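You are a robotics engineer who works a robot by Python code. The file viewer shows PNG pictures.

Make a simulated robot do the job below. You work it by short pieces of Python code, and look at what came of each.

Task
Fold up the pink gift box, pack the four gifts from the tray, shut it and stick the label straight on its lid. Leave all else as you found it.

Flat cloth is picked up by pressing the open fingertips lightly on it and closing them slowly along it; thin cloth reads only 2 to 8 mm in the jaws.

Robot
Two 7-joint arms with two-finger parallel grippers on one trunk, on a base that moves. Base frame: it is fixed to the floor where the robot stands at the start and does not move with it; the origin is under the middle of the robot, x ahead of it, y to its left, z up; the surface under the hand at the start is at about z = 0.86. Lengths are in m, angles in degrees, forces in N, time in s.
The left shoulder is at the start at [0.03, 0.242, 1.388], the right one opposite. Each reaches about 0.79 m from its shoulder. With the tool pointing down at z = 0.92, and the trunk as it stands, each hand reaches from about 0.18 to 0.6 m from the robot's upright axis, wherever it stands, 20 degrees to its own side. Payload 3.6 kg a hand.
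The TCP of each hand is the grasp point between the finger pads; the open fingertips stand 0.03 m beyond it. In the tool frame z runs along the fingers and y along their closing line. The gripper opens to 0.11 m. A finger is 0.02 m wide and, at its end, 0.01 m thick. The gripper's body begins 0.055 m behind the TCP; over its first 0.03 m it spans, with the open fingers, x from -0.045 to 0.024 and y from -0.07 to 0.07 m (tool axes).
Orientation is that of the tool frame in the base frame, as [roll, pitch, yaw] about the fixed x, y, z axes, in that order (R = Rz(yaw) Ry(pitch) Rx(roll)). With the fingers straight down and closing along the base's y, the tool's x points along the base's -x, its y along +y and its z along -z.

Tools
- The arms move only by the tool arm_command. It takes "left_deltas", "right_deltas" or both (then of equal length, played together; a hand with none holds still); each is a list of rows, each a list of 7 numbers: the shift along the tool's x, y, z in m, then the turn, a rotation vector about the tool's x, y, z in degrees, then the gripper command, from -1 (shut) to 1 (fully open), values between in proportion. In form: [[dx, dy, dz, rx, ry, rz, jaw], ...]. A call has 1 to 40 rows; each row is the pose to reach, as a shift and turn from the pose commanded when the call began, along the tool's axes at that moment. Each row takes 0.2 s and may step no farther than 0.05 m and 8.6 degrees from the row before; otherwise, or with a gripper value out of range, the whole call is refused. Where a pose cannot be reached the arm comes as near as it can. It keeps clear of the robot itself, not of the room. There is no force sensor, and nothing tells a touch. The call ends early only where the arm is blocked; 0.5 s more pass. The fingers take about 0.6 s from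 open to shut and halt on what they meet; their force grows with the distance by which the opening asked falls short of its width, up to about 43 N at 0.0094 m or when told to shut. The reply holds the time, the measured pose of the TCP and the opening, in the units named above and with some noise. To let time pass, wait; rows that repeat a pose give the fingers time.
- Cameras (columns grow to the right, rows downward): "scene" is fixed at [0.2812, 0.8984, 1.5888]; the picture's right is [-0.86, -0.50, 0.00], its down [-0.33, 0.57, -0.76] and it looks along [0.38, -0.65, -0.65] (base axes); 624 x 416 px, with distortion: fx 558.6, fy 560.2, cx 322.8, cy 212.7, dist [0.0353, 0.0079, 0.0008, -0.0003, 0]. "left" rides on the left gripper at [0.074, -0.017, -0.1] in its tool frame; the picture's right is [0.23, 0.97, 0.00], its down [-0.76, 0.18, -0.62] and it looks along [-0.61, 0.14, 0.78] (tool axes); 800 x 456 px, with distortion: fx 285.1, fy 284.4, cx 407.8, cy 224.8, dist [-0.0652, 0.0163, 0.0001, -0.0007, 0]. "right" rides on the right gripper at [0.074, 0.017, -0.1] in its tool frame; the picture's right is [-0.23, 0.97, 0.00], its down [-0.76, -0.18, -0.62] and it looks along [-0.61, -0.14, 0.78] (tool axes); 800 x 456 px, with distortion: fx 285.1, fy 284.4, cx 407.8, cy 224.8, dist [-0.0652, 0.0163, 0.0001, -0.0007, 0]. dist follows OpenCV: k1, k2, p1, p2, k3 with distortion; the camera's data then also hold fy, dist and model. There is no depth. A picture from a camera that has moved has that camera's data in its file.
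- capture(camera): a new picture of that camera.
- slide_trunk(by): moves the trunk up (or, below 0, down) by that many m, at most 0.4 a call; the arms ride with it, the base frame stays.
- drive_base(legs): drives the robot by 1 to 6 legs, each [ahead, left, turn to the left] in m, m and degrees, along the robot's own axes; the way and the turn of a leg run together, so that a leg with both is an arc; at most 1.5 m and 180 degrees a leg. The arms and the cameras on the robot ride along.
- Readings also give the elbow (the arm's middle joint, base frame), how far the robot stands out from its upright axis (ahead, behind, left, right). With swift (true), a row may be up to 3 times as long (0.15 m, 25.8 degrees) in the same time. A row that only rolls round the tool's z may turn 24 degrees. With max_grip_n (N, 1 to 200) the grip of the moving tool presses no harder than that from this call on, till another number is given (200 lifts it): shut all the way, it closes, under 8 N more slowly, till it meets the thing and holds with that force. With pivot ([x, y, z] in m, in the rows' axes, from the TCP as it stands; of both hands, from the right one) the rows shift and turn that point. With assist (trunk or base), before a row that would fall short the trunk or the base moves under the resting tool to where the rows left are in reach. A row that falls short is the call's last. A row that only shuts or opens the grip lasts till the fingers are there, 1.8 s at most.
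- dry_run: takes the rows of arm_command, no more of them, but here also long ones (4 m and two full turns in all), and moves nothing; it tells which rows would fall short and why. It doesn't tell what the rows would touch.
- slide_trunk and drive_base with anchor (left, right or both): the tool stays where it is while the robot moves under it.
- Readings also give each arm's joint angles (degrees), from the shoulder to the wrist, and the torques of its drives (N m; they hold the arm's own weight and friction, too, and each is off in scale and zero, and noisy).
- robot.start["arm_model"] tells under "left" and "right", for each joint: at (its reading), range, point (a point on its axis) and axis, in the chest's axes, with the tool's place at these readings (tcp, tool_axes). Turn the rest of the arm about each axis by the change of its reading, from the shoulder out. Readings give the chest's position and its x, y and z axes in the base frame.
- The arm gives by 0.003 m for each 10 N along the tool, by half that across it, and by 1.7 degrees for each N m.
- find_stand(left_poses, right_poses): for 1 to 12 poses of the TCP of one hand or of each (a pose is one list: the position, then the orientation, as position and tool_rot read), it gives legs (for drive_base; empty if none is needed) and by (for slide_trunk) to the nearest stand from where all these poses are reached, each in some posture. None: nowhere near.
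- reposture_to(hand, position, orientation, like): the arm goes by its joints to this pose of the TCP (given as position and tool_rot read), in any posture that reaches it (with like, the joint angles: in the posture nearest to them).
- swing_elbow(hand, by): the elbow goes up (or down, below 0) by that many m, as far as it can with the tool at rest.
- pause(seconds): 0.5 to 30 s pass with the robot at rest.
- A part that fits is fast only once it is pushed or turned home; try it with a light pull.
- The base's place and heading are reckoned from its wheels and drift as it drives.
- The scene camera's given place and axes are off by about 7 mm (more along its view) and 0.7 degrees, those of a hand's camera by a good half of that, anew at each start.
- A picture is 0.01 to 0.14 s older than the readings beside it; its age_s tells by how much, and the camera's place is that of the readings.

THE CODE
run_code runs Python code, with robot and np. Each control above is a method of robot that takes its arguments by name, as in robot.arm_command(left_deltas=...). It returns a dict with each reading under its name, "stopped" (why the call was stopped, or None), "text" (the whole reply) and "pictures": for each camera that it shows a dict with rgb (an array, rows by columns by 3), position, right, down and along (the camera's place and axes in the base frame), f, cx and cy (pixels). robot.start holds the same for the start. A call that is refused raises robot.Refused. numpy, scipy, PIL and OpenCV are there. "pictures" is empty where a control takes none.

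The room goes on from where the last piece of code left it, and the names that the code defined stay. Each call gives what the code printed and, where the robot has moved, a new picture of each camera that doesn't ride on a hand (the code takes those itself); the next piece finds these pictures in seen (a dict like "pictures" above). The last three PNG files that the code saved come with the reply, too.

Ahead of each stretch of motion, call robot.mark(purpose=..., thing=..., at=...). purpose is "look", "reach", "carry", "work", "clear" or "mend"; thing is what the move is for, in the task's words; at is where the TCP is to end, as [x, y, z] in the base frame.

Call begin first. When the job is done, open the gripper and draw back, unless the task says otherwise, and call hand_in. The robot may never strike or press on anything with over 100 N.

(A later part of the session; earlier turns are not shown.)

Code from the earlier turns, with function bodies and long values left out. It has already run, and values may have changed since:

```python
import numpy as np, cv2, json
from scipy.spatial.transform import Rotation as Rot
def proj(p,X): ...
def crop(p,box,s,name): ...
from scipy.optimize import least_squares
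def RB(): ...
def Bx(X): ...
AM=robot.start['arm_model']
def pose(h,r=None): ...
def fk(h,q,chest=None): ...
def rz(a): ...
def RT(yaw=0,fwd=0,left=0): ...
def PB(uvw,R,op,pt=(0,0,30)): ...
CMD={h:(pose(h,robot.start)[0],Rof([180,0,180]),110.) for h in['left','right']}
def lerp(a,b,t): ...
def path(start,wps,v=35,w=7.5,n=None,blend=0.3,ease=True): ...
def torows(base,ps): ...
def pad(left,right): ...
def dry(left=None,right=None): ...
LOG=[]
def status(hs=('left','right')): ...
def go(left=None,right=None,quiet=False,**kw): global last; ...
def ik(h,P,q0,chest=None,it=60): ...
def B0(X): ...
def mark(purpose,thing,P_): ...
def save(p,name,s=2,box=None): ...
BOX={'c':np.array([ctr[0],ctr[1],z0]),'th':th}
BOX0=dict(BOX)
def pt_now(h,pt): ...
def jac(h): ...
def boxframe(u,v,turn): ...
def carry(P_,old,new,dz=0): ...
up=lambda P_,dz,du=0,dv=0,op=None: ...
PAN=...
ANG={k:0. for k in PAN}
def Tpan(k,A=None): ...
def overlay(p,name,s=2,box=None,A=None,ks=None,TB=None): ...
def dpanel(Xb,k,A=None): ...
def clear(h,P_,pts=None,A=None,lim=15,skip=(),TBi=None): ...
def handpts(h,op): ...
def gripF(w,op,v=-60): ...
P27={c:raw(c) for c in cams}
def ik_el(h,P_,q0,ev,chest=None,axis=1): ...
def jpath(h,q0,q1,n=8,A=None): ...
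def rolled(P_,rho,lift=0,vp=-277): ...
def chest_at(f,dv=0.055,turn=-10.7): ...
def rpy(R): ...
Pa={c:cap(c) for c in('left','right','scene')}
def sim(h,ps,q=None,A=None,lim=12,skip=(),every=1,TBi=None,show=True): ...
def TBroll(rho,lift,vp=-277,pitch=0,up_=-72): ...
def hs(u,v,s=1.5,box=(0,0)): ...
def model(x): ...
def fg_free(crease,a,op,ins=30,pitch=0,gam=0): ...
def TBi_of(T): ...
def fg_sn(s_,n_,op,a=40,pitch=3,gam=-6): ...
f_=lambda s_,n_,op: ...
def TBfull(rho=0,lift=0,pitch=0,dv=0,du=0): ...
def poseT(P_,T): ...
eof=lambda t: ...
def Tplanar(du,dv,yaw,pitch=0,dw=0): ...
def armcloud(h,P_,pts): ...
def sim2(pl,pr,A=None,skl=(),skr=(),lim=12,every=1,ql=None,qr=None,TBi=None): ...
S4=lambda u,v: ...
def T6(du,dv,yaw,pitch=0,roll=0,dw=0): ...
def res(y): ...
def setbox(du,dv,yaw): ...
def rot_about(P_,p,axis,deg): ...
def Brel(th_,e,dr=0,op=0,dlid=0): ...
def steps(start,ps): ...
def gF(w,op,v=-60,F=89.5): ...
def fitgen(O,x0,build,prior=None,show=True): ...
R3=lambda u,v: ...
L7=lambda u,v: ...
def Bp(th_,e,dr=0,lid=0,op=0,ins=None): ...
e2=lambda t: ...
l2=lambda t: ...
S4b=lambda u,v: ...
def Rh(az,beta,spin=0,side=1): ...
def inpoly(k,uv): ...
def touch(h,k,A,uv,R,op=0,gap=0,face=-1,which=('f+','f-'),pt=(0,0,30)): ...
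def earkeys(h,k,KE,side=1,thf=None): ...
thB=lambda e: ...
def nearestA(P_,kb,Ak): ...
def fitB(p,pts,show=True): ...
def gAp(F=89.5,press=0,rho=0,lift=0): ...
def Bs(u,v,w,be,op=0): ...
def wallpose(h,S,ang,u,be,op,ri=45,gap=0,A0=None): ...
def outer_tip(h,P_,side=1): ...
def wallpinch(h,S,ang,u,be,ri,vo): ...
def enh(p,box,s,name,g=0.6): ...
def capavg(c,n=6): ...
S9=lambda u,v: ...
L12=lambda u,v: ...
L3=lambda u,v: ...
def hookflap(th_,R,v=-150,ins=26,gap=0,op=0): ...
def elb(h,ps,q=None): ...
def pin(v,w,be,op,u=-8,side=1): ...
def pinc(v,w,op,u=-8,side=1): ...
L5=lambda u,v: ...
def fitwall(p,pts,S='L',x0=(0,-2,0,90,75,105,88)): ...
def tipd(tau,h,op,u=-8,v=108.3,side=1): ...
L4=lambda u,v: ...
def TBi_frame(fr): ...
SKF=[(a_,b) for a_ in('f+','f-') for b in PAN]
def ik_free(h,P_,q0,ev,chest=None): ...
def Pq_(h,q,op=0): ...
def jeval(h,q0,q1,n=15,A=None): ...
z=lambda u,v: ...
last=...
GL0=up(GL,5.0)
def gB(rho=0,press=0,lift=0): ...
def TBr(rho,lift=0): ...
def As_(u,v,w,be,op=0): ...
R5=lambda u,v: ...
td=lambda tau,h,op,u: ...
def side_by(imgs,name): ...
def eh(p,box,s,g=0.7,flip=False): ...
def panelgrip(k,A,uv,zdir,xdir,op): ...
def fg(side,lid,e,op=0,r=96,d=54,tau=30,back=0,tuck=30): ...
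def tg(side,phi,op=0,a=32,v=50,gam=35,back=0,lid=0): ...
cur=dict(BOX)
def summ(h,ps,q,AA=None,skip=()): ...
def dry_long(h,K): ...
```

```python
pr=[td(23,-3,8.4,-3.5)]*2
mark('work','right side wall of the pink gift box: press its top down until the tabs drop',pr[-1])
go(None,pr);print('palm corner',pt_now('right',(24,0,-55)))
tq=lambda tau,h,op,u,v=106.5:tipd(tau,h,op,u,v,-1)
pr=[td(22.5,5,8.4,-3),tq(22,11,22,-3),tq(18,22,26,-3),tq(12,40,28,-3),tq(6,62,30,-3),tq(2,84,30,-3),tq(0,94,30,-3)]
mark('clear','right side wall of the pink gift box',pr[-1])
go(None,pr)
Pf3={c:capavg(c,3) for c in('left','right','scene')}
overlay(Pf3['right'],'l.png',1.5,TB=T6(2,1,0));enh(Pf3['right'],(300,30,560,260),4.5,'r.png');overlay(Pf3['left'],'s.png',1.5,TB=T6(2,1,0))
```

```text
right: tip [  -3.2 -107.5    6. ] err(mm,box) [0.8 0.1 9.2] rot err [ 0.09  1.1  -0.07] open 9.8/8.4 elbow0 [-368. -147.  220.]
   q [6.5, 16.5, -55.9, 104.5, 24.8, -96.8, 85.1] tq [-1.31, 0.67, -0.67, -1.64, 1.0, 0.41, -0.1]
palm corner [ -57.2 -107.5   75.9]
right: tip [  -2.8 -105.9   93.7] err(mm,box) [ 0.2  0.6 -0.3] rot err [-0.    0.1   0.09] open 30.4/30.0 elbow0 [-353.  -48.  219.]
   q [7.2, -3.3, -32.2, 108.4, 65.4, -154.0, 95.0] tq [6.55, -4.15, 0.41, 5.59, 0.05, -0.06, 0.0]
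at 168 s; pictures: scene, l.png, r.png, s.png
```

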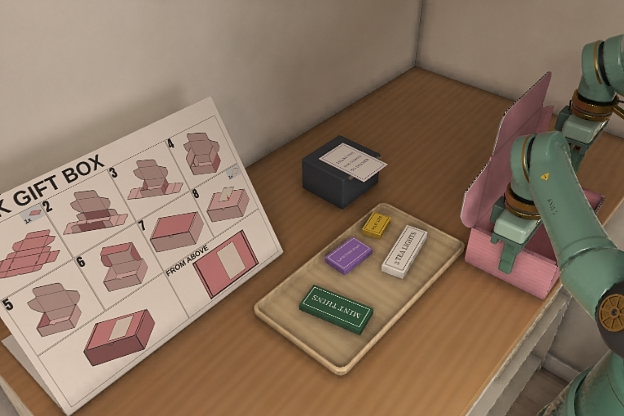

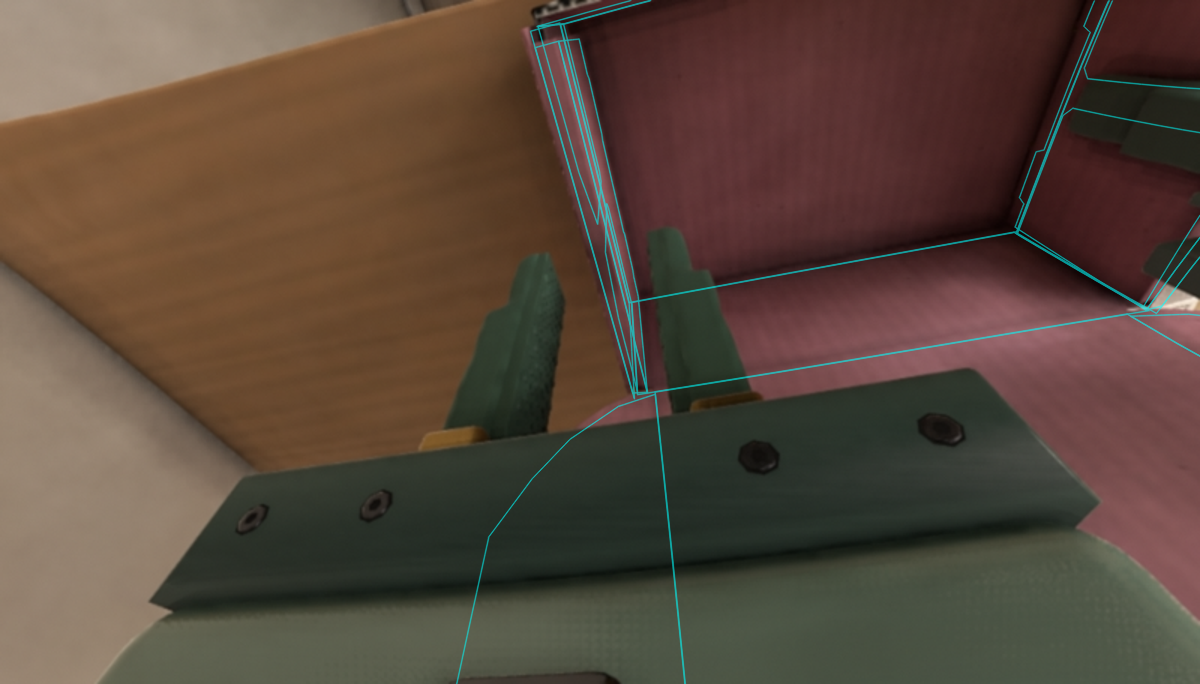

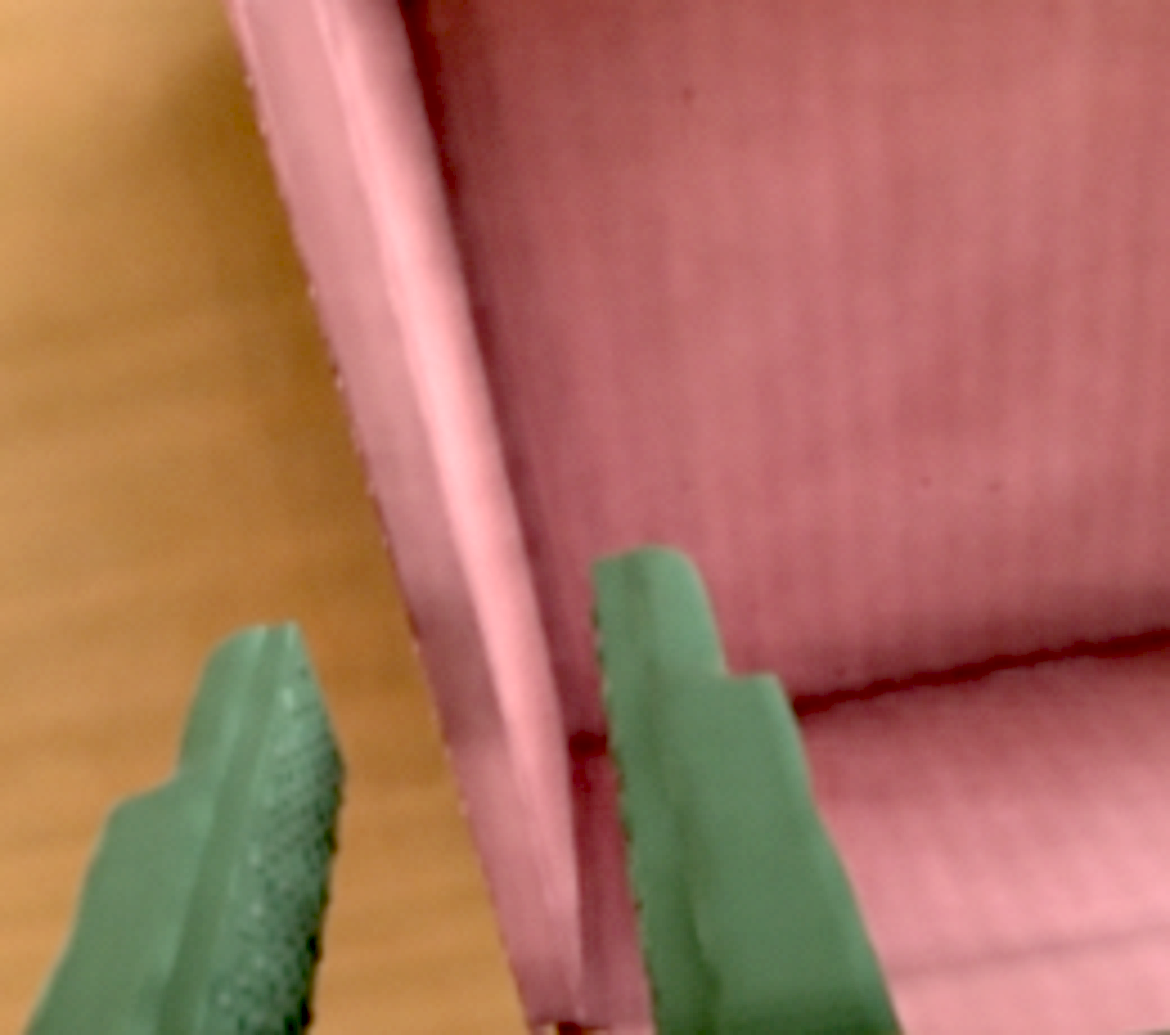

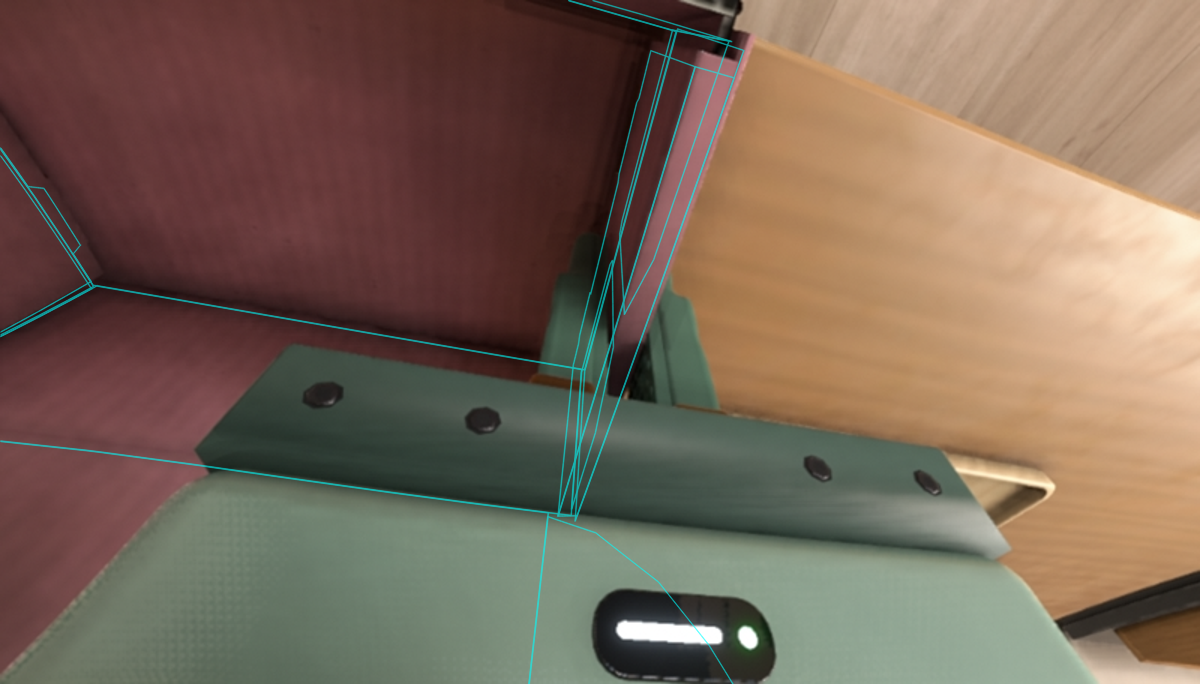

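```python
SG=capavg('scene',10)
crop(SG,(290,195,450,345),7,'s.png')
for nm,p in(('P27',P27['left']),('Pa',Pa['left'])):
    print(nm,B0(p['position']).round(0))
save(P27['left'],'l.png',1.5);save(Pa['left'],'r.png',1.5)
```

```text
P27 [-81. 239. 259.]
Pa [-80. 237. 261.]
at 168 s; pictures: s.png, l.png, r.png
```

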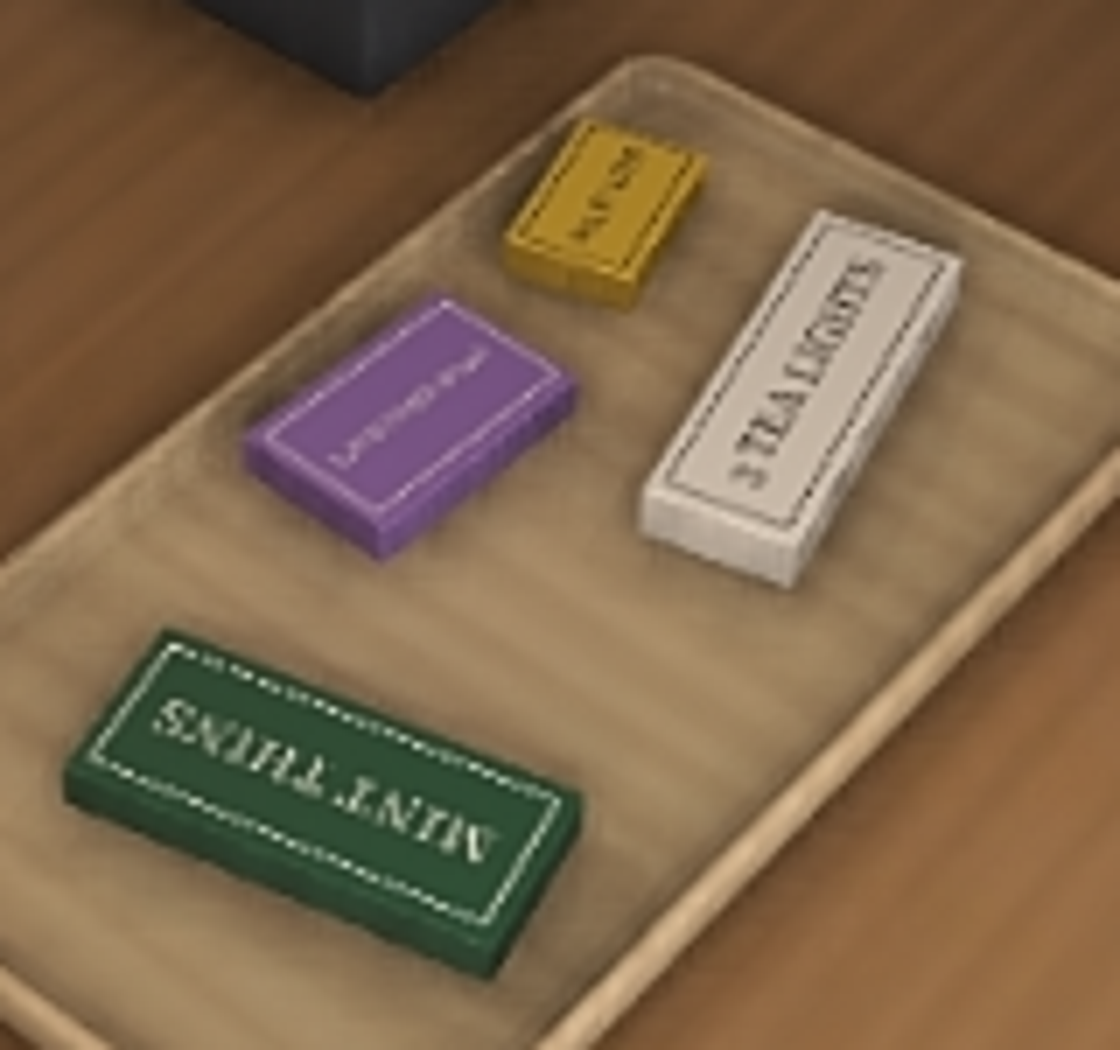

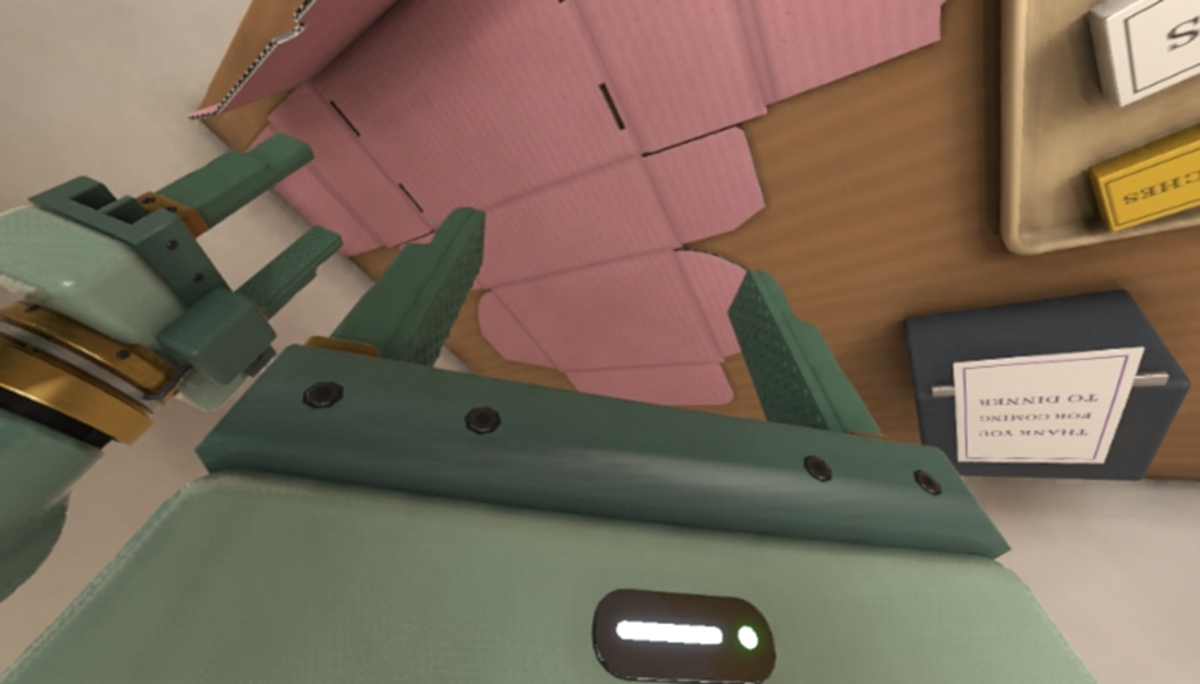

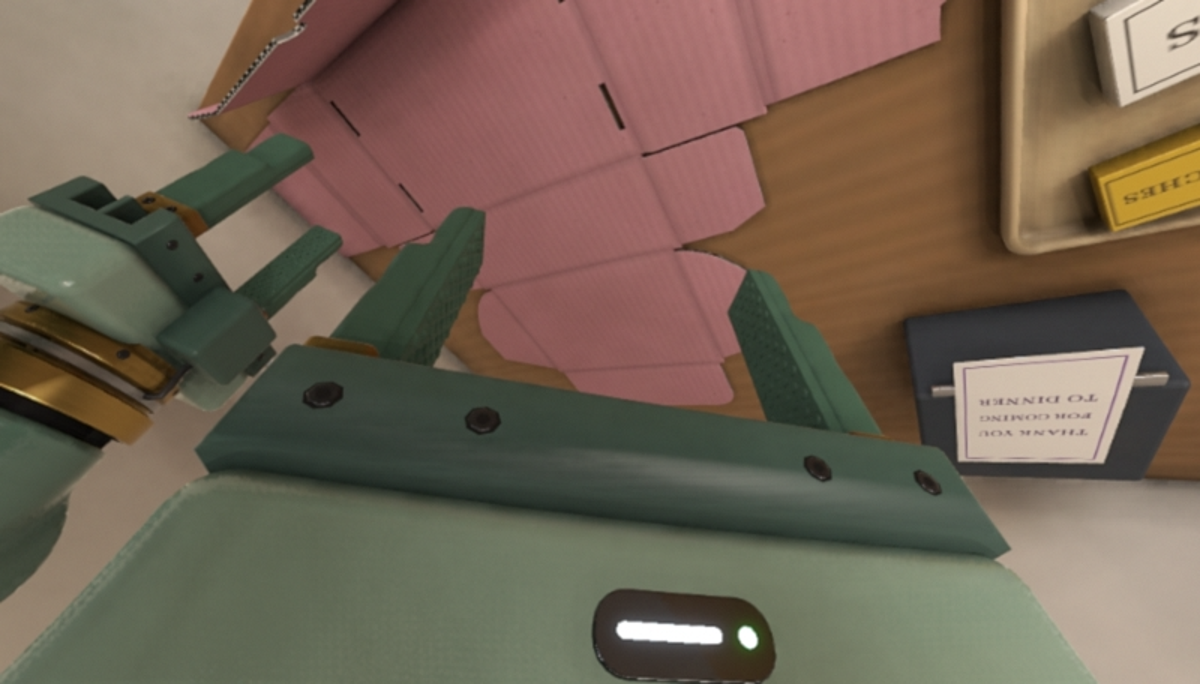

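```python
def W0(X): return BOX0['c']+np.atleast_2d(X)@rz(np.degrees(BOX0['th'])).T/1000
z7=lambda u,v:hs(u,v,7,(290,195))
# corner code: (su,sv,top)
GO={'mint':[(SG,(1,-1,1),z7(166,630)),(SG,(-1,-1,1),z7(582,795)),(SG,(-1,1,1),z7(495,938)),(SG,(1,1,1),z7(64,768)),(SG,(-1,1,0),z7(492,981)),(SG,(1,1,0),z7(64,801))],
'tea':[(SG,(1,-1,1),z7(815,210)),(SG,(-1,-1,1),z7(964,258)),(SG,(-1,1,1),z7(797,543)),(SG,(1,1,1),z7(642,490)),(SG,(-1,1,0),z7(792,587)),(SG,(1,1,0),z7(641,535)),(P27['left'],(1,-1,1),hs(1121,107)),(P27['left'],(-1,-1,1),hs(1103,17))],
'soap':[(SG,(1,-1,1),z7(437,290)),(SG,(-1,-1,1),z7(578,373)),(SG,(-1,1,1),z7(383,522)),(SG,(1,1,1),z7(246,432)),(SG,(-1,1,0),z7(383,563)),(SG,(1,1,0),z7(247,470))],
'match':[(SG,(1,-1,1),z7(581,117)),(SG,(-1,-1,1),z7(711,155)),(SG,(-1,1,1),z7(637,274)),(SG,(1,1,1),z7(503,235)),(SG,(-1,1,0),z7(634,309)),(SG,(1,1,0),z7(502,270)),(P27['left'],(1,-1,1),hs(1115,231)),(P27['left'],(-1,-1,1),hs(1098,178))]}
def gcorner(g,c,w0): return rz(g[2])@np.array([c[0]*g[3]/2,c[1]*g[4]/2,0])+[g[0],g[1],w0+c[2]*g[5]]
def fitgifts(GO,G0,w00=1,pw=0.05):
    ks=list(GO)
    def res(x):
        r=[]
        for i,k in enumerate(ks):
            for p,c,px in GO[k]: r+=list(np.ravel(proj(p,W0(gcorner(x[6*i:6*i+6],c,x[-1]))[0]))-px)
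        return np.r_[r,pw*(x[-1]-w00)]
    s=least_squares(res,np.r_[np.concatenate([G0[k] for k in ks]),w00])
    G={k:s.x[6*i:6*i+6] for i,k in enumerate(ks)}
    for k in ks: print(k,G[k].round(1))
    print('floor',s.x[-1].round(1),'rms',np.sqrt((s.fun**2).mean()).round(2),'max',np.abs(s.fun).max().round(1));return G,s.x[-1]
G,wT=fitgifts(GO,{'mint':[45,560,0,115,50,20],'tea':[38,380,0,42,120,20],'soap':[107,455,0,52,75,20],'match':[118,355,0,37,55,15]})
```

```text
mint [ 38.2 563.6  13.5 108.3  47.4  12.9]
tea [ 28.4 381.1  12.4  41.1 115.4  14.3]
soap [ 99.4 455.   -2.6  46.3  73.   13.7]
match [109.1 357.8  14.4  37.5  51.4  10.9]
floor 1.1 rms 0.66 max 1.6
at 168 s; pictures: none, as the robot has not moved
```

```python
setbox(1.0,0.8,0)
cur=dict(BOX);NEW3=boxframe(-35,113,0)
uc,vc=B0(cur['c'])[:2];tc=np.degrees(cur['th']-BOX0['th'])
GLm=(pose('left')[0],GL0[1],0.)   # where the hand is now
print(Bx(GLm[0]+GLm[1]@[0,0,.03]).round(1),Bx(GL0[0]+GL0[1]@[0,0,.03]).round(1))
G1=up(GL0,0.5,du=-1.0,dv=1.0)
frs=[boxframe(uc,vc,tc),boxframe(uc+2,150,1.8),NEW3]
wl=[carry(G1,cur,frs[0],1.5),carry(G1,cur,frs[1],2),carry(G1,cur,frs[2],0)]
pl=[lerp(CMD['left'],wl[0],t) for t in(0.25,0.5,0.75,1)]+path(wl[0],wl[1:],v=24,blend=0.45)
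BOX.update(NEW3)
try:
    HR,_=fg(-1,0,0,op=30,back=62)
    w1=PB([-105,-135,150],Rh(0,14,62,-1),30);w2=PB([-40,-205,215],Rh(0,27,18,-1),30)
    pr=path(CMD['right'],[w1,w2,HR],v=36,w=8,blend=0.4)
    pl_,pr_=pad(pl,pr)
    def frame_of(P_):
        dth=np.degrees(np.arctan2(*(P_[1]@G1[1].T)[[1,0],0]));c=P_[0]-rz(dth)@(G1[0]-cur['c']);return {'c':c,'th':cur['th']+np.radians(dth)}
    print(len(pl),len(pr),steps(CMD['left'],pl).max(0),steps(CMD['right'],pr).max(0))
    sim2(pl,pr,ANG,SKF+[('body',k) for k in PAN],[],22,TBi=[TBi_frame(frame_of(P_)) for P_ in pl_])
    for P_ in pl[4:]:
        f=frame_of(P_);print(B0(f['c']+rz(np.degrees(f['th']))@np.array([.075,.115,0])).round(0)[:2],end=' ')
    print(dry(pl,pr))
finally: BOX.update(cur)
```

```text
BOX in B0 [-126.1  205.2    0. ] 2.8
[  0.  110.2  25.8] [  1.3 108.4  26. ]
12 14 [21.36038272  0.44344961] [34.34686991  7.632601  ]
 0 |L [-95 201  23] e0 dq1 m38j4 el515 {} |R [-92 -31 101] e0 dq4 m8j6 el-60 {} hh104
 1 |L [-96 201  25] e0 dq0 m37j4 el516 {} |R [-95 -61 115] e0 dq10 m4j6 el-84 {} hh138
 2 |L [-96 201  26] e0 dq0 m37j4 el516 {} |R [-99 -90 129] e0 dq12 m3j6 el-123 {} hh174
 3 |L [-96 202  28] e0 dq0 m37j4 el517 {} |R [ -99 -117  143] e0 dq9 m3j6 el-150 {} hh207
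 4 |L [-95 190  28] e0 dq2 m37j4 el508 {} |R [ -94 -137  156] e0 dq8 m3j6 el-168 {} hh221
 5 |L [-94 169  28] e0 dq3 m39j4 el491 {} |R [ -86 -153  167] e0 dq8 m3j6 el-180 {} hh222
 6 |L [-84 150  28] e0 dq3 m40j2 el473 {} |R [ -76 -166  178] e0 dq8 m3j6 el-190 {} hh223
 7 |L [-67 137  28] e0 dq4 m38j2 el459 {} |R [ -65 -177  189] e0 dq8 m3j6 el-199 {'upper:wall': 17} hh231
 8 |L [-47 128  28] e0 dq5 m35j2 el446 {} |R [ -52 -188  200] e0 dq8 m3j6 el-208 {'fore:wall': 20, 'upper:wall': 8} hh237
 9 |L [-27 121  27] e0 dq5 m33j2 el434 {} |R [ -35 -196  210] e0 dq8 m2j6 el-213 {'fore:wall': 15, 'upper:wall': 3} hh243
10 |L [ -8 113  27] e0 dq6 m31j2 el422 {} |R [  -8 -199  218] e0 dq9 m2j6 el-211 {'fore:wall': 17, 'upper:wall': 5} hh243
11 |L [  0 109  27] e0 dq2 m30j2 el416 {} |R [  26 -195  222] e0 dq9 m2j6 el-197 {'upper:wall': 19} hh239
12 |L [  0 109  27] e0 dq0 m30j2 el416 {} |R [  60 -190  226] e0 dq9 m2j6 el-179 {} hh237
13 |L [  0 109  27] e0 dq0 m30j2 el416 {} |R [  73 -188  227] e0 dq4 m2j6 el-171 {} hh236
[-56. 312.] [-54. 290.] [-44. 271.] [-27. 258.] [ -8. 248.] [ 12. 240.] [ 32. 231.] [ 40. 228.] every row is in reach
at 168 s; pictures: scene
```

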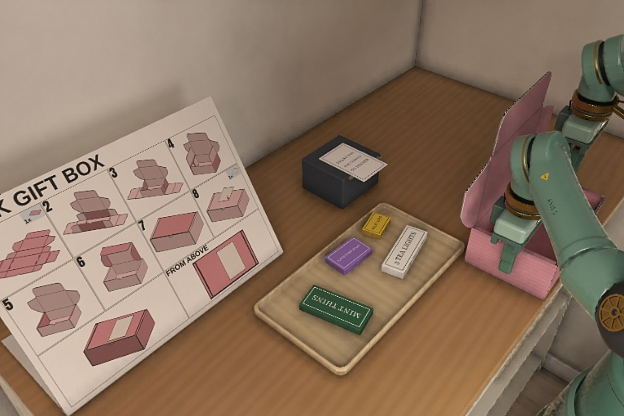

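```python
frs=[boxframe(uc,vc,tc),boxframe(uc-3,140,1.8),NEW3]
wl=[carry(G1,cur,frs[0],1.5),carry(G1,cur,frs[1],2),carry(G1,cur,frs[2],0)]
pl=[lerp(CMD['left'],wl[0],t) for t in(0.25,0.5,0.75,1)]+path(wl[0],wl[1:],v=24,blend=0.42)
BOX.update(NEW3)
try:
    HR,_=fg(-1,0,0,op=30,back=52)
    w1=PB([-85,-125,135],Rh(50,20,22,-1),30);w2=PB([-5,-180,195],Rh(25,30,2,-1),30)
    pr=path(CMD['right'],[w1,w2,HR],v=36,w=8,blend=0.4)
    pl_,pr_=pad(pl,pr)
    print(len(pl),len(pr),steps(CMD['left'],pl).max(0),steps(CMD['right'],pr).max(0))
    sim2(pl,pr,ANG,SKF+[('body',k) for k in PAN],[],25,TBi=[TBi_frame(frame_of(P_)) for P_ in pl_])
    for P_ in pl[4:]:
        f=frame_of(P_);print(B0(f['c']+rz(np.degrees(f['th']))@np.array([.075,.115,0])).round(0)[:2],end=' ')
    print(dry(pl,pr))
finally: BOX.update(cur)
```

```text
12 14 [22.62245265  0.46401427] [33.78297549  7.50732703]
 0 |L [-95 201  23] e0 dq1 m38j4 el515 {'f+:table': 25, 'f-:table': 25, 'fore:tuck': 23} |R [-89 -32 100] e0 dq5 m13j6 el-74 {'f+:oR': 25, 'f+:bR': 22, 'f+:iR': 24} hh105
 1 |L [-96 201  25] e0 dq0 m37j4 el516 {'fore:tuck': 23} |R [-88 -62 111] e0 dq9 m22j6 el-122 {} hh140
 2 |L [-96 201  26] e0 dq0 m37j4 el516 {'fore:tuck': 23} |R [-86 -92 123] e0 dq11 m17j4 el-167 {} hh176
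 3 |L [-96 202  28] e0 dq0 m37j4 el517 {'fore:tuck': 23} |R [ -79 -116  135] e0 dq12 m14j4 el-202 {'upper:wall': 14} hh207
 4 |L [-96 189  28] e0 dq2 m37j4 el507 {'fore:tuck': 23} |R [ -68 -133  146] e0 dq11 m13j4 el-224 {'fore:wall': 4, 'upper:wall': -8} hh217
 5 |L [-97 167  28] e0 dq3 m39j4 el490 {'fore:tuck': 23} |R [ -56 -144  156] e0 dq10 m15j4 el-239 {'fore:wall': -11, 'upper:wall': -23} hh211
 6 |L [-91 145  28] e0 dq3 m40j2 el472 {'fore:tuck': 23} |R [ -42 -154  166] e0 dq9 m17j4 el-250 {'fore:wall': -22, 'upper:wall': -34} hh204
 7 |L [-73 131  28] e0 dq5 m37j2 el456 {'fore:tuck': 23} |R [ -29 -163  176] e0 dq9 m20j4 el-258 {'f-:dR': 25, 'fore:wall': -30, 'upper:wall': -42} hh206
 8 |L [-52 124  28] e0 dq5 m35j2 el444 {'fore:tuck': 23} |R [ -14 -170  186] e0 dq9 m24j4 el-264 {'fore:wall': -36, 'upper:wall': -48} hh211
 9 |L [-30 118  27] e0 dq5 m33j2 el433 {'fore:tuck': 23} |R [   2 -177  195] e0 dq8 m29j4 el-266 {'fore:wall': -38, 'upper:wall': -50} hh215
10 |L [ -8 112  27] e0 dq6 m31j2 el421 {'fore:tuck': 23} |R [  21 -180  203] e0 dq7 m35j4 el-265 {'fore:wall': -37, 'upper:wall': -49} hh218
11 |L [  0 109  27] e0 dq3 m30j2 el416 {'fore:tuck': 23} |R [  43 -181  209] e0 dq8 m43j4 el-258 {'fore:wall': -30, 'upper:wall': -42} hh221
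12 |L [  0 109  27] e0 dq0 m30j2 el416 {'fore:tuck': 23} |R [  64 -182  216] e0 dq9 m41j6 el-248 {'fore:wall': -20, 'upper:wall': -32} hh226
13 |L [  0 109  27] e0 dq0 m30j2 el416 {'fore:tuck': 23} |R [  73 -182  219] e0 dq4 m39j6 el-243 {'fore:wall': -15, 'upper:wall': -27} hh229
[-57. 311.] [-57. 288.] [-51. 266.] [-34. 252.] [-12. 244.] [  9. 237.] [ 31. 231.] [ 40. 228.] every row is in reach
at 168 s; pictures: scene
```

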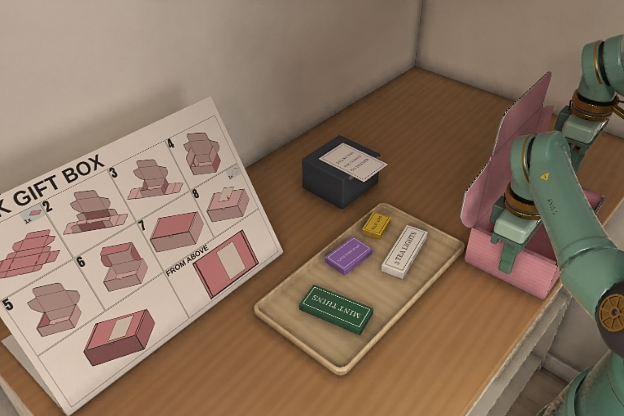

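```python
def evalpath(h,ps,q,A=None,TBi=None,skip=(),every=1):
    q=np.array(q,float);rg=np.array(AM[h]['range']);ev=[];mg=[];cl=99;em=0;worst=None
    for i,P_ in enumerate(ps):
        q,e,pts=ik(h,P_,q,it=25);ev.append(B0(pts[3])[1]);mg.append(np.minimum(q-rg[:,0],rg[:,1]-q).min());em=max(em,e)
        if A is not False and i%every==0:
            c=clear(h,P_,pts,A[i] if isinstance(A,list) else A,30,skip,TBi[min(i,len(TBi)-1)] if TBi else None)
            if c and min(c.values())<cl: cl=min(c.values());worst=(i,min(c,key=c.get))
    return dict(emin=round(min(ev)),emax=round(max(ev)),eend=round(ev[-1]),mg=round(min(mg)),err=round(em*1000,1),cl=cl,worst=worst,n=len(ps)),q
BOX.update(NEW3)
try:
    TB_=[TBi_frame(frame_of(P_)) for P_ in pl]
    rng=np.random.default_rng(0);res=[]
    for _ in range(150):
        a=[rng.uniform(-100,-50),rng.uniform(-140,-90),rng.uniform(100,150),rng.uniform(-30,60),rng.uniform(0,18),rng.uniform(50,90)]
        b=[rng.uniform(-10,30),rng.uniform(-190,-150),rng.uniform(170,235),rng.uniform(-10,40),rng.uniform(12,30),rng.uniform(10,50)]
        w1=PB(a[:3],Rh(a[3],a[4],a[5]-a[3],-1),30);w2=PB(b[:3],Rh(b[3],b[4],b[5]-b[3],-1),30)
        pr=path(CMD['right'],[w1,w2,HR],v=36,w=8,blend=0.4)
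        r,_=evalpath('right',pr,last['right_joint angles'],False)
        res.append((r['emin']+min(r['mg'],12)*2-r['n']*3,r,np.round(a),np.round(b),pr))
    res.sort(key=lambda x:-x[0])
    for s,r,a,b,pr in res[:10]:
        print(evalpath('right',pr,last['right_joint angles'],ANG,TB_)[0],a,b)
finally: BOX.update(cur)
```

```text
{'emin': -47, 'emax': 41, 'eend': 15, 'mg': 0, 'err': np.float64(103.3), 'cl': 8, 'worst': (12, 'fore:wall'), 'n': 15} [ -74. -136.  149.   21.    0.   81.] [  29. -166.  191.   -1.   24.   18.]
{'emin': -51, 'emax': 39, 'eend': 15, 'mg': 0, 'err': np.float64(144.9), 'cl': 1, 'worst': (6, 'f+:dR'), 'n': 15} [ -55. -119.  139.   60.    1.   78.] [  26. -154.  227.    4.   19.   30.]
{'emin': -49, 'emax': 39, 'eend': 15, 'mg': 0, 'err': np.float64(107.4), 'cl': -9, 'worst': (13, 'fore:wall'), 'n': 16} [ -72. -109.  141.   22.    4.   89.] [   2. -161.  215.   36.   26.   26.]
{'emin': -162, 'emax': -60, 'eend': -162, 'mg': 3, 'err': np.float64(0.0), 'cl': 19, 'worst': (10, 'f-:dR'), 'n': 13} [ -99. -133.  140.   -0.   10.   52.] [  12. -189.  183.   12.   21.   15.]
{'emin': -174, 'emax': -60, 'eend': -174, 'mg': 9, 'err': np.float64(0.0), 'cl': 3, 'worst': (6, 'f+:dR'), 'n': 13} [-52. -91. 130.  52.   6.  61.] [  19. -168.  172.    7.   12.   22.]
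{'emin': -161, 'emax': -57, 'eend': -161, 'mg': 2, 'err': np.float64(0.0), 'cl': 7, 'worst': (6, 'f+:dR'), 'n': 13} [-76. -96. 147.   2.  10.  63.] [  14. -176.  195.   35.   16.   35.]
{'emin': -161, 'emax': -57, 'eend': -161, 'mg': 2, 'err': np.float64(0.0), 'cl': 0, 'worst': (6, 'f+:dR'), 'n': 13} [-82. -98. 125. -22.   8.  62.] [  11. -156.  182.   14.   22.   41.]
{'emin': -165, 'emax': -62, 'eend': -165, 'mg': 4, 'err': np.float64(0.0), 'cl': 3, 'worst': (6, 'f+:dR'), 'n': 13} [ -92. -100.  132.   55.    7.   67.] [   1. -158.  182.    9.   24.   47.]
{'emin': -158, 'emax': -55, 'eend': -158, 'mg': 0, 'err': np.float64(0.0), 'cl': 7, 'worst': (7, 'f+:dR'), 'n': 13} [ -83. -118.  148.   21.    5.   60.] [  26. -181.  178.    4.   23.   32.]
{'emin': -158, 'emax': -54, 'eend': -158, 'mg': 0, 'err': np.float64(0.0), 'cl': 6, 'worst': (7, 'f-:dR'), 'n': 13} [ -88. -103.  132.   35.    1.   64.] [  11. -173.  173.   -0.   29.   17.]
at 168 s; pictures: none, as the robot has not moved
```

```python
BOX.update(NEW3)
try:
    res=[]
    for _ in range(140):
        a=np.array([-90,-130,120,20,12,55])+rng.normal(size=6)*[10,8,10,20,3,8]
        b=np.array([15,-192,170,12,21,18])+rng.normal(size=6)*[8,6,15,12,3,8]
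        a[2]=max(a[2],108)
        w1=PB(a[:3],Rh(a[3],a[4],a[5]-a[3],-1),30);w2=PB(b[:3],Rh(b[3],b[4],b[5]-b[3],-1),30)
        pr=path(CMD['right'],[w1,w2,HR],v=36,w=8,blend=0.4)
        r,_=evalpath('right',pr,last['right_joint angles'],False)
        if r['err']<1: res.append((min(r['emin'],-180)+min(r['mg'],12)*3-r['n']*2,r,np.round(a),np.round(b),pr))
    res.sort(key=lambda x:-x[0])
    for s,r,a,b,pr in res[:12]:
        print(evalpath('right',pr,last['right_joint angles'],ANG,TB_)[0],a,b)
finally: BOX.update(cur)
```

```text
{'emin': -176, 'emax': -65, 'eend': -176, 'mg': 10, 'err': np.float64(0.0), 'cl': 21, 'worst': (0, 'f+:bR'), 'n': 14} [ -82. -134.  126.    0.   12.   62.] [  10. -180.  187.   28.   20.    7.]
{'emin': -180, 'emax': -63, 'eend': -180, 'mg': 10, 'err': np.float64(0.0), 'cl': 14, 'worst': (7, 'f-:dR'), 'n': 14} [ -77. -124.  122.    3.   10.   56.] [  29. -189.  176.   19.   17.   13.]
{'emin': -179, 'emax': -63, 'eend': -179, 'mg': 9, 'err': np.float64(0.0), 'cl': 16, 'worst': (10, 'f-:dR'), 'n': 13} [-101. -140.  136.   17.   11.   50.] [  21. -192.  174.   14.   20.   14.]
{'emin': -180, 'emax': -66, 'eend': -174, 'mg': 9, 'err': np.float64(0.0), 'cl': 13, 'worst': (10, 'f-:dR'), 'n': 13} [ -95. -126.  125.    9.   11.   61.] [  17. -188.  176.    5.   18.   10.]
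{'emin': -179, 'emax': -62, 'eend': -175, 'mg': 9, 'err': np.float64(0.0), 'cl': 15, 'worst': (10, 'f-:dR'), 'n': 13} [ -85. -125.  130.   20.    9.   55.] [  16. -185.  180.    6.   22.   16.]
{'emin': -174, 'emax': -65, 'eend': -172, 'mg': 8, 'err': np.float64(0.0), 'cl': 12, 'worst': (7, 'f+:dR'), 'n': 13} [-103. -128.  135.   29.   10.   63.] [  31. -188.  171.    2.   22.   33.]
{'emin': -189, 'emax': -69, 'eend': -181, 'mg': 11, 'err': np.float64(0.0), 'cl': 12, 'worst': (7, 'f+:dR'), 'n': 13} [ -82. -136.  112.    3.   13.   65.] [  33. -184.  180.    4.   21.   22.]
{'emin': -184, 'emax': -63, 'eend': -174, 'mg': 9, 'err': np.float64(0.0), 'cl': 15, 'worst': (10, 'f-:dR'), 'n': 13} [-100. -132.  129.    6.   12.   51.] [  19. -199.  147.  -13.   28.   23.]
{'emin': -188, 'emax': -66, 'eend': -178, 'mg': 10, 'err': np.float64(0.0), 'cl': 14, 'worst': (9, 'f-:dR'), 'n': 13} [ -92. -135.  112.   -0.   10.   58.] [  15. -182.  179.    5.   19.   17.]
{'emin': -172, 'emax': -66, 'eend': -171, 'mg': 8, 'err': np.float64(0.0), 'cl': 10, 'worst': (11, 'f-:dR'), 'n': 14} [ -87. -129.  127.   -3.   17.   62.] [  34. -192.  161.  -10.   20.    8.]
{'emin': -188, 'emax': -66, 'eend': -188, 'mg': 10, 'err': np.float64(0.0), 'cl': 19, 'worst': (11, 'f-:dR'), 'n': 14} [ -88. -144.  132.   15.   16.   73.] [  15. -192.  168.   16.   28.   28.]
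{'emin': -174, 'emax': -62, 'eend': -174, 'mg': 7, 'err': np.float64(0.0), 'cl': 16, 'worst': (11, 'f-:dR'), 'n': 14} [ -87. -131.  114.  -10.    9.   68.] [  14. -199.  156.   22.   18.   13.]
at 168 s; pictures: none, as the robot has not moved
```

```python
pr=res[0][4]
k=4
_,qp=evalpath('right',pr[:k],last['right_joint angles'],False)
mark('clear','pink gift box',pr[k-1])
go(pl[:k],pr[:k])
r,_=evalpath('right',pr[k:],last['right_joint angles'],False);print(qp.round(0),r)
if r['emin']>-200:
    mark('carry','pink gift box',pl[-1])
    go(pl[k:],pr[k:])
    BOX.update(NEW3)
    Pg={c:capavg(c,3) for c in('left','right','scene')}
    overlay(Pg['left'],'l.png',1.5);overlay(Pg['right'],'r.png',1.5);overlay(Pg['scene'],'s.png',4,(400,10,624,280))
```

```text
left: tip [ -2.2 111.9  29.6] err(mm,box) [-2.5  1.9  1.6] rot err [1.   0.1  0.09] open 8.8/0.0 elbow0 [-342.  516.  243.]
   q [11.4, 25.2, -43.4, 108.0, 65.9, -120.1, 90.3] tq [7.0, 2.36, 4.01, 4.69, 0.04, 0.05, -0.18]
right: tip [   4.9 -211.8  124.2] err(mm,box) [ 1.4 -0.4 -0. ] rot err [ 0.13  0.04 -0.12] open 30.4/30.0 elbow0 [-342. -190.  238.]
   q [9.4, 22.9, -24.2, 120.5, 88.6, -139.4, 65.4] tq [7.16, 1.31, 3.07, 4.91, 0.01, 0.15, -0.05]
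[   5.   12.  -16.  121.   89. -153.   65.] {'emin': -211, 'emax': -203, 'eend': -208, 'mg': 23, 'err': np.float64(0.0), 'cl': 99, 'worst': None, 'n': 10}
at 170 s; pictures: scene
```

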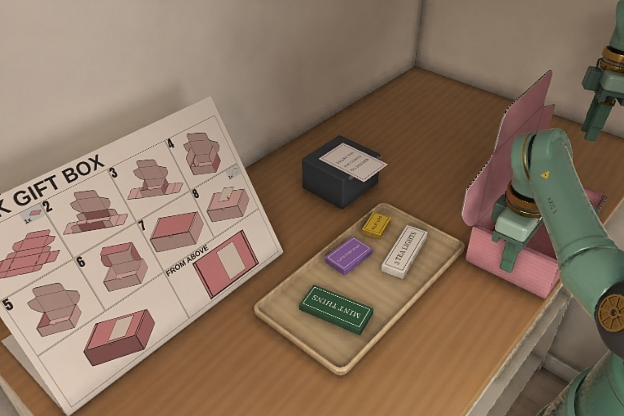

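```python
BOX.update(NEW3)
try:
    res=[];TB2=TB_[k:]
    for _ in range(200):
        b=np.array([5,-160,165,10,18,30])+rng.normal(size=6)*[20,20,25,20,6,18]
        w2=PB(b[:3],Rh(b[3],b[4],b[5]-b[3],-1),30)
        pr=path(CMD['right'],[w2,HR],v=36,w=8,blend=0.45)
        r,_=evalpath('right',pr,last['right_joint angles'],False)
        if r['err']<1: res.append((r['emin']+min(r['mg'],22)*3-r['n']*2,r,np.round(b),pr))
    res.sort(key=lambda x:-x[0])
    for s,r,b,pr in res[:10]:
        print(evalpath('right',pr,last['right_joint angles'],ANG,TB2)[0],b)
    for ev in(-170,-140):
        qh,e,pts=ik_el('right',HR,[42,13,0,64,91,-135,-36],ev);print(qh.round(0),e,jeval('right',last['right_joint angles'],qh,21))
finally: BOX.update(cur)
```

```text
{'emin': -202, 'emax': -189, 'eend': -202, 'mg': 22, 'err': np.float64(0.0), 'cl': 0, 'worst': (3, 'f-:dR'), 'n': 10} [ -18. -134.  128.   -1.   23.   41.]
{'emin': -202, 'emax': -195, 'eend': -202, 'mg': 22, 'err': np.float64(0.0), 'cl': 3, 'worst': (7, 'f-:dR'), 'n': 10} [  33. -176.  166.    5.   17.   12.]
{'emin': -200, 'emax': -195, 'eend': -200, 'mg': 21, 'err': np.float64(0.0), 'cl': 0, 'worst': (3, 'f+:dR'), 'n': 10} [  25. -171.  161.   25.   13.   40.]
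{'emin': -203, 'emax': -175, 'eend': -203, 'mg': 22, 'err': np.float64(0.0), 'cl': 0, 'worst': (2, 'f+:dR'), 'n': 10} [  30. -137.  124.   -6.   17.   35.]
{'emin': -203, 'emax': -190, 'eend': -203, 'mg': 22, 'err': np.float64(0.0), 'cl': 0, 'worst': (2, 'f-:dR'), 'n': 10} [   3. -122.  187.   22.   24.   33.]
{'emin': -202, 'emax': -194, 'eend': -202, 'mg': 22, 'err': np.float64(0.0), 'cl': 0, 'worst': (2, 'f+:dR'), 'n': 11} [  28. -167.  162.   21.   20.   49.]
{'emin': -202, 'emax': -189, 'eend': -202, 'mg': 22, 'err': np.float64(0.0), 'cl': 0, 'worst': (2, 'f+:dR'), 'n': 11} [  -9. -141.  141.   17.   18.   60.]
{'emin': -201, 'emax': -194, 'eend': -201, 'mg': 21, 'err': np.float64(0.0), 'cl': 1, 'worst': (3, 'f-:dR'), 'n': 10} [  17. -138.  196.   24.   20.   19.]
{'emin': -204, 'emax': -187, 'eend': -204, 'mg': 23, 'err': np.float64(0.0), 'cl': 0, 'worst': (5, 'f-:dR'), 'n': 10} [  11. -130.  168.   25.   18.   39.]
{'emin': -198, 'emax': -194, 'eend': -197, 'mg': 20, 'err': np.float64(0.0), 'cl': 1, 'worst': (3, 'f-:dR'), 'n': 10} [  20. -158.  170.   -1.   22.   19.]
[  34.   16.   -0.   88.  118. -157.   -6.] 2.220446049250313e-13 (np.float64(0.015), np.float64(0.0), {'f+:F': 48, 'f+:eFR': 50, 'f+:oR': 45, 'f+:bR': 44, 'f+:iR': 46, 'f-:F': 48, 'f-:eFR': 50, 'f-:oR': 45, 'f-:bR': 44, 'f-:iR': 46, 'fore:wall': 35, 'upper:wall': 23, 'body:dR': 39, 'body:lid': 66, 'body:tuck': 63, 'f-:dR': 14, 'f+:dR': 21, 'f-:lid': 67, 'f+:lid': 67, 'cam:wall': 38, 'wrist:wall': 41})
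[  34.   14.    2.   88.  121. -163.   -2.] 0.0065288362458559845 (np.float64(0.014), np.float64(0.0), {'f+:F': 48, 'f+:eFR': 50, 'f+:oR': 45, 'f+:bR': 44, 'f+:iR': 46, 'f-:F': 48, 'f-:eFR': 50, 'f-:oR': 45, 'f-:bR': 44, 'f-:iR': 46, 'fore:wall': 35, 'upper:wall': 23, 'body:dR': 41, 'body:lid': 67, 'f-:dR': 14, 'body:tuck': 64, 'f+:dR': 22, 'f-:lid': 68, 'f+:lid': 68, 'cam:wall': 38, 'wrist:wall': 41})
at 170 s; pictures: none, as the robot has not moved
```

```python
def ik(h,P,q0,chest=None,it=60):
    q=np.array(q0,float);rg=np.array(AM[h]['range'])
    for _ in range(it):
        t,R,pts,ax=fk(h,q,chest)
        e=np.r_[P[0]-t,0.3*Rot.from_matrix(P[1]@R.T).as_rotvec()]
        if np.linalg.norm(e)<2e-5: break
        J=np.vstack([np.cross(ax,t-pts).T,0.3*ax.T])
        dq=J.T@np.linalg.solve(J@J.T+1e-5*np.eye(6),e)
        wt=np.clip(np.where(dq>0,rg[:,1]-q,q-rg[:,0])/8,0.02,1)
        if wt.min()<1:
            Jw=J*wt;dq=wt*(Jw.T@np.linalg.solve(Jw@Jw.T+1e-5*np.eye(6),e))
        dq*=min(1,0.15/np.abs(dq).max());q=np.clip(q+np.degrees(dq),rg[:,0],rg[:,1])
    return q,np.linalg.norm(e),pts
P_a=tq(0,94,30,-3)
q=np.array([7.2,-3.3,-32.2,108.4,65.4,-154,95])
for t_ in np.linspace(0,1,9)[1:]:
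    q,e,pts=ik('right',lerp(P_a,CMD['right'],t_),q)
print(q.round(0),B0(pts[3]).round(0),last['right_joint angles'])
BOX.update(NEW3)
try:
    for nm,Pw in(('a',PB([-10,-200,95],Rh(10,12,35,-1),30)),('b',PB([20,-205,100],Rh(15,15,15,-1),30)),('c',PB([0,-190,100],Rh(20,10,15,-1),30)),('d',PB([-30,-190,90],Rh(0,5,40,-1),30))):
        pr=path(CMD['right'],[Pw],v=30,w=8)
        r,q=evalpath('right',pr,last['right_joint angles'],ANG,TB2);print(nm,r,q.round(0))
        P1=PB([5,-60,3],RT(0,fwd=10),60);ql_,e,pl_=ik('left',P1,last['left_joint angles']);_,_,pr_=ik('right',Pw,q)
        c1=armcloud('left',P1,pl_);c2=armcloud('right',Pw,pr_);print('   hh',round(1000*(np.linalg.norm(c1[0][:,None]-c2[0][None],axis=2)-c1[1][:,None]-c2[1][None]).min()))
        K=[fg(-1,0,0,op=30,d=88,r=92)[0],fg(-1,0,0,op=30)[0]]+[fg(-1,0,e)[0] for e in(20,45,70,97)]+[fg(-1,l,97)[0] for l in(20,38)]
        p_=path(Pw,K,v=30,w=8,blend=0.1);print('   later',evalpath('right',p_,q,False)[0])
finally: BOX.update(cur)
```

```text
[   6.   14.  -16.  121.   89. -151.   65.] [-360. -147.  222.] [9.4, 22.9, -24.2, 120.5, 88.6, -139.4, 65.4]
a {'emin': -204, 'emax': -194, 'eend': -204, 'mg': 25, 'err': np.float64(0.0), 'cl': 12, 'worst': (4, 'upper:wall'), 'n': 5} [  13.   24.  -12.  103.   83. -127.   20.]
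   hh 31
   later {'emin': -207, 'emax': -60, 'eend': -172, 'mg': 18, 'err': np.float64(0.0), 'cl': 99, 'worst': None, 'n': 25}
b {'emin': -202, 'emax': -193, 'eend': -202, 'mg': 25, 'err': np.float64(0.0), 'cl': 14, 'worst': (5, 'upper:wall'), 'n': 6} [  16.   24.  -11.   98.   83. -123.   -0.]
   hh 47
   later {'emin': -206, 'emax': -60, 'eend': -175, 'mg': 18, 'err': np.float64(0.0), 'cl': 99, 'worst': None, 'n': 24}
c {'emin': -200, 'emax': -193, 'eend': -200, 'mg': 25, 'err': np.float64(0.0), 'cl': 9, 'worst': (3, 'body:dR'), 'n': 5} [  15.   24.  -16.  103.   81. -127.   13.]
   hh 21
   later {'emin': -207, 'emax': -66, 'eend': -177, 'mg': 18, 'err': np.float64(0.0), 'cl': 99, 'worst': None, 'n': 24}
d {'emin': -203, 'emax': -195, 'eend': -203, 'mg': 25, 'err': np.float64(0.0), 'cl': 11, 'worst': (2, 'body:dR'), 'n': 5} [  13.   25.  -19.  106.   82. -133.   25.]
   hh 14
   later {'emin': -208, 'emax': -61, 'eend': -173, 'mg': 18, 'err': np.float64(0.0), 'cl': 99, 'worst': None, 'n': 25}
at 170 s; pictures: none, as the robot has not moved
```

```python
print([l for l in last['text'].split('\n') if 'stand' in l or 'chest' in l or 'robot x' in l])
BOX.update(NEW3)
try:
    PW=PB([15,-212,92],Rh(20,14,10,-1),30)
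    for ev in(-170,-145):
        qw,e,pts=ik_el('right',PW,[16,24,-11,98,83,-123,0],ev);print(qw.round(0),e,B0(pts[3]).round(0))
    sim2(pl[k:],[PW],ANG,SKF+[('body',k_) for k_ in PAN]+[('fore','tuck')],[],35,TBi=TB2,qr=qw)
finally: BOX.update(cur)
print(jeval('right',last['right_joint angles'],qw,21))
```

```text
['robot x, y, heading: [0.0118, 0.0568, -10.6]', 'stands out: [0.375, 0.282, 0.429, 0.422]', 'chest position: [0.0204, 0.0527, 1.3881]', 'chest axes: [[0.9832, -0.1806, -0.0274], [0.1807, 0.9835, 0.0001], [0.027, -0.005, 0.9996]]']
[  13.   17.   -3.   99.   77. -128.   -4.] 3.3306690738754696e-13 [-319. -170.  238.]
[  13.   11.    2.   99.   74. -133.   -6.] 2.9976021664879227e-12 [-318. -145.  231.]
 0 |L [-96 189  28] e0 dq2 m37j4 el507 {'f+:table': 30, 'f-:table': 30, 'wrist:lid': 30, 'wrist:tuck': 32, 'wrist:dL': 29, 'fore:lid': 29, 'fore:dL': 31} |R [  15 -212   92] e0 dq0 m31j6 el-145 {} hh285
 1 |L [-97 167  28] e0 dq3 m39j4 el490 {'f+:table': 30, 'f-:table': 30, 'wrist:lid': 30, 'wrist:tuck': 32, 'wrist:dL': 29, 'fore:lid': 29, 'fore:dL': 31} |R [  15 -212   92] e0 dq0 m31j6 el-145 {} hh263
 2 |L [-91 145  28] e0 dq3 m40j2 el472 {'f+:table': 30, 'f-:table': 30, 'wrist:lid': 30, 'wrist:tuck': 32, 'wrist:dL': 29, 'fore:lid': 29, 'fore:dL': 31} |R [  15 -212   92] e0 dq0 m31j6 el-145 {'body:dR': 33} hh241
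 3 |L [-73 131  28] e0 dq5 m37j2 el456 {'f+:table': 30, 'f-:table': 30, 'wrist:lid': 30, 'wrist:tuck': 32, 'wrist:dL': 29, 'fore:lid': 29, 'fore:dL': 31} |R [  15 -212   92] e0 dq0 m31j6 el-145 {'body:dR': 28} hh227
 4 |L [-52 124  28] e0 dq5 m35j2 el444 {'f+:table': 29, 'f-:table': 30, 'wrist:lid': 30, 'wrist:tuck': 32, 'wrist:dL': 29, 'fore:lid': 29, 'fore:dL': 31} |R [  15 -212   92] e0 dq0 m31j6 el-145 {'body:dR': 31} hh219
 5 |L [-30 118  27] e0 dq5 m33j2 el433 {'f+:table': 29, 'f-:table': 29, 'wrist:lid': 30, 'wrist:tuck': 32, 'wrist:dL': 29, 'fore:lid': 29, 'fore:dL': 31} |R [  15 -212   92] e0 dq0 m31j6 el-145 {'body:dR': 35} hh213
 6 |L [ -8 112  27] e0 dq6 m31j2 el421 {'f+:table': 29, 'f-:table': 29, 'wrist:lid': 30, 'wrist:tuck': 32, 'wrist:dL': 29, 'fore:lid': 29, 'fore:dL': 31} |R [  15 -212   92] e0 dq0 m31j6 el-145 {} hh207
 7 |L [  0 109  27] e0 dq3 m30j2 el417 {'f+:table': 28, 'f-:table': 29, 'wrist:lid': 30, 'wrist:tuck': 32, 'wrist:dL': 29, 'fore:lid': 29, 'fore:dL': 31} |R [  15 -212   92] e0 dq0 m31j6 el-145 {} hh205
(np.float64(0.014), np.float64(0.0), {'f+:dR': 61, 'body:dR': 43, 'fore:wall': 35, 'upper:wall': 23, 'f-:dR': 65, 'cam:wall': 53})
at 170 s; pictures: none, as the robot has not moved
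```

```python
def repost(h,P_,q):
    global last
    r=robot.reposture_to(hand=h,position=[float(x) for x in P_[0]],orientation=[float(x) for x in rpy(P_[1])],like=[float(x) for x in q])
    last=r;LOG.append(r['text']);CMD[h]=(P_[0],P_[1],CMD[h][2]);print('stopped:',r['stopped']);status([h])
    if r['stopped']: raise RuntimeError('stopped')
mark('clear','pink gift box',PW)
repost('right',PW,qw)
mark('carry','pink gift box',pl[-1])
go(pl[k:],None)
BOX.update(NEW3)
Pg={c:capavg(c,3) for c in('left','right','scene')}
overlay(Pg['left'],'l.png',1.5);overlay(Pg['right'],'r.png',1.5);overlay(Pg['scene'],'s.png',4,(400,10,624,280))
```

```text
stopped: None
right: tip [  91.6 -309.5   92.1] err(mm,box) [ 0.4 -0.5  0.1] rot err [ 0.06 -0.13  0.07] open 30.4/30.0 elbow0 [-318. -162.  237.]
   q [13.4, 14.5, -1.3, 98.5, 75.7, -130.3, -5.4] tq [8.04, 3.08, 1.57, 5.64, 0.08, 0.19, 0.03]
left: tip [90.9 14.2 25.8] err(mm,box) [-1.2  1.1 -0.7] rot err [ 0.8  -0.03  0.29] open 8.8/0.0 elbow0 [-254.  413.  256.]
   q [28.3, 6.6, -47.1, 79.5, 61.6, -115.0, 82.3] tq [10.59, -0.72, 3.06, 4.42, -0.1, 0.07, -0.16]
at 174 s; pictures: scene, l.png, r.png, s.png
```

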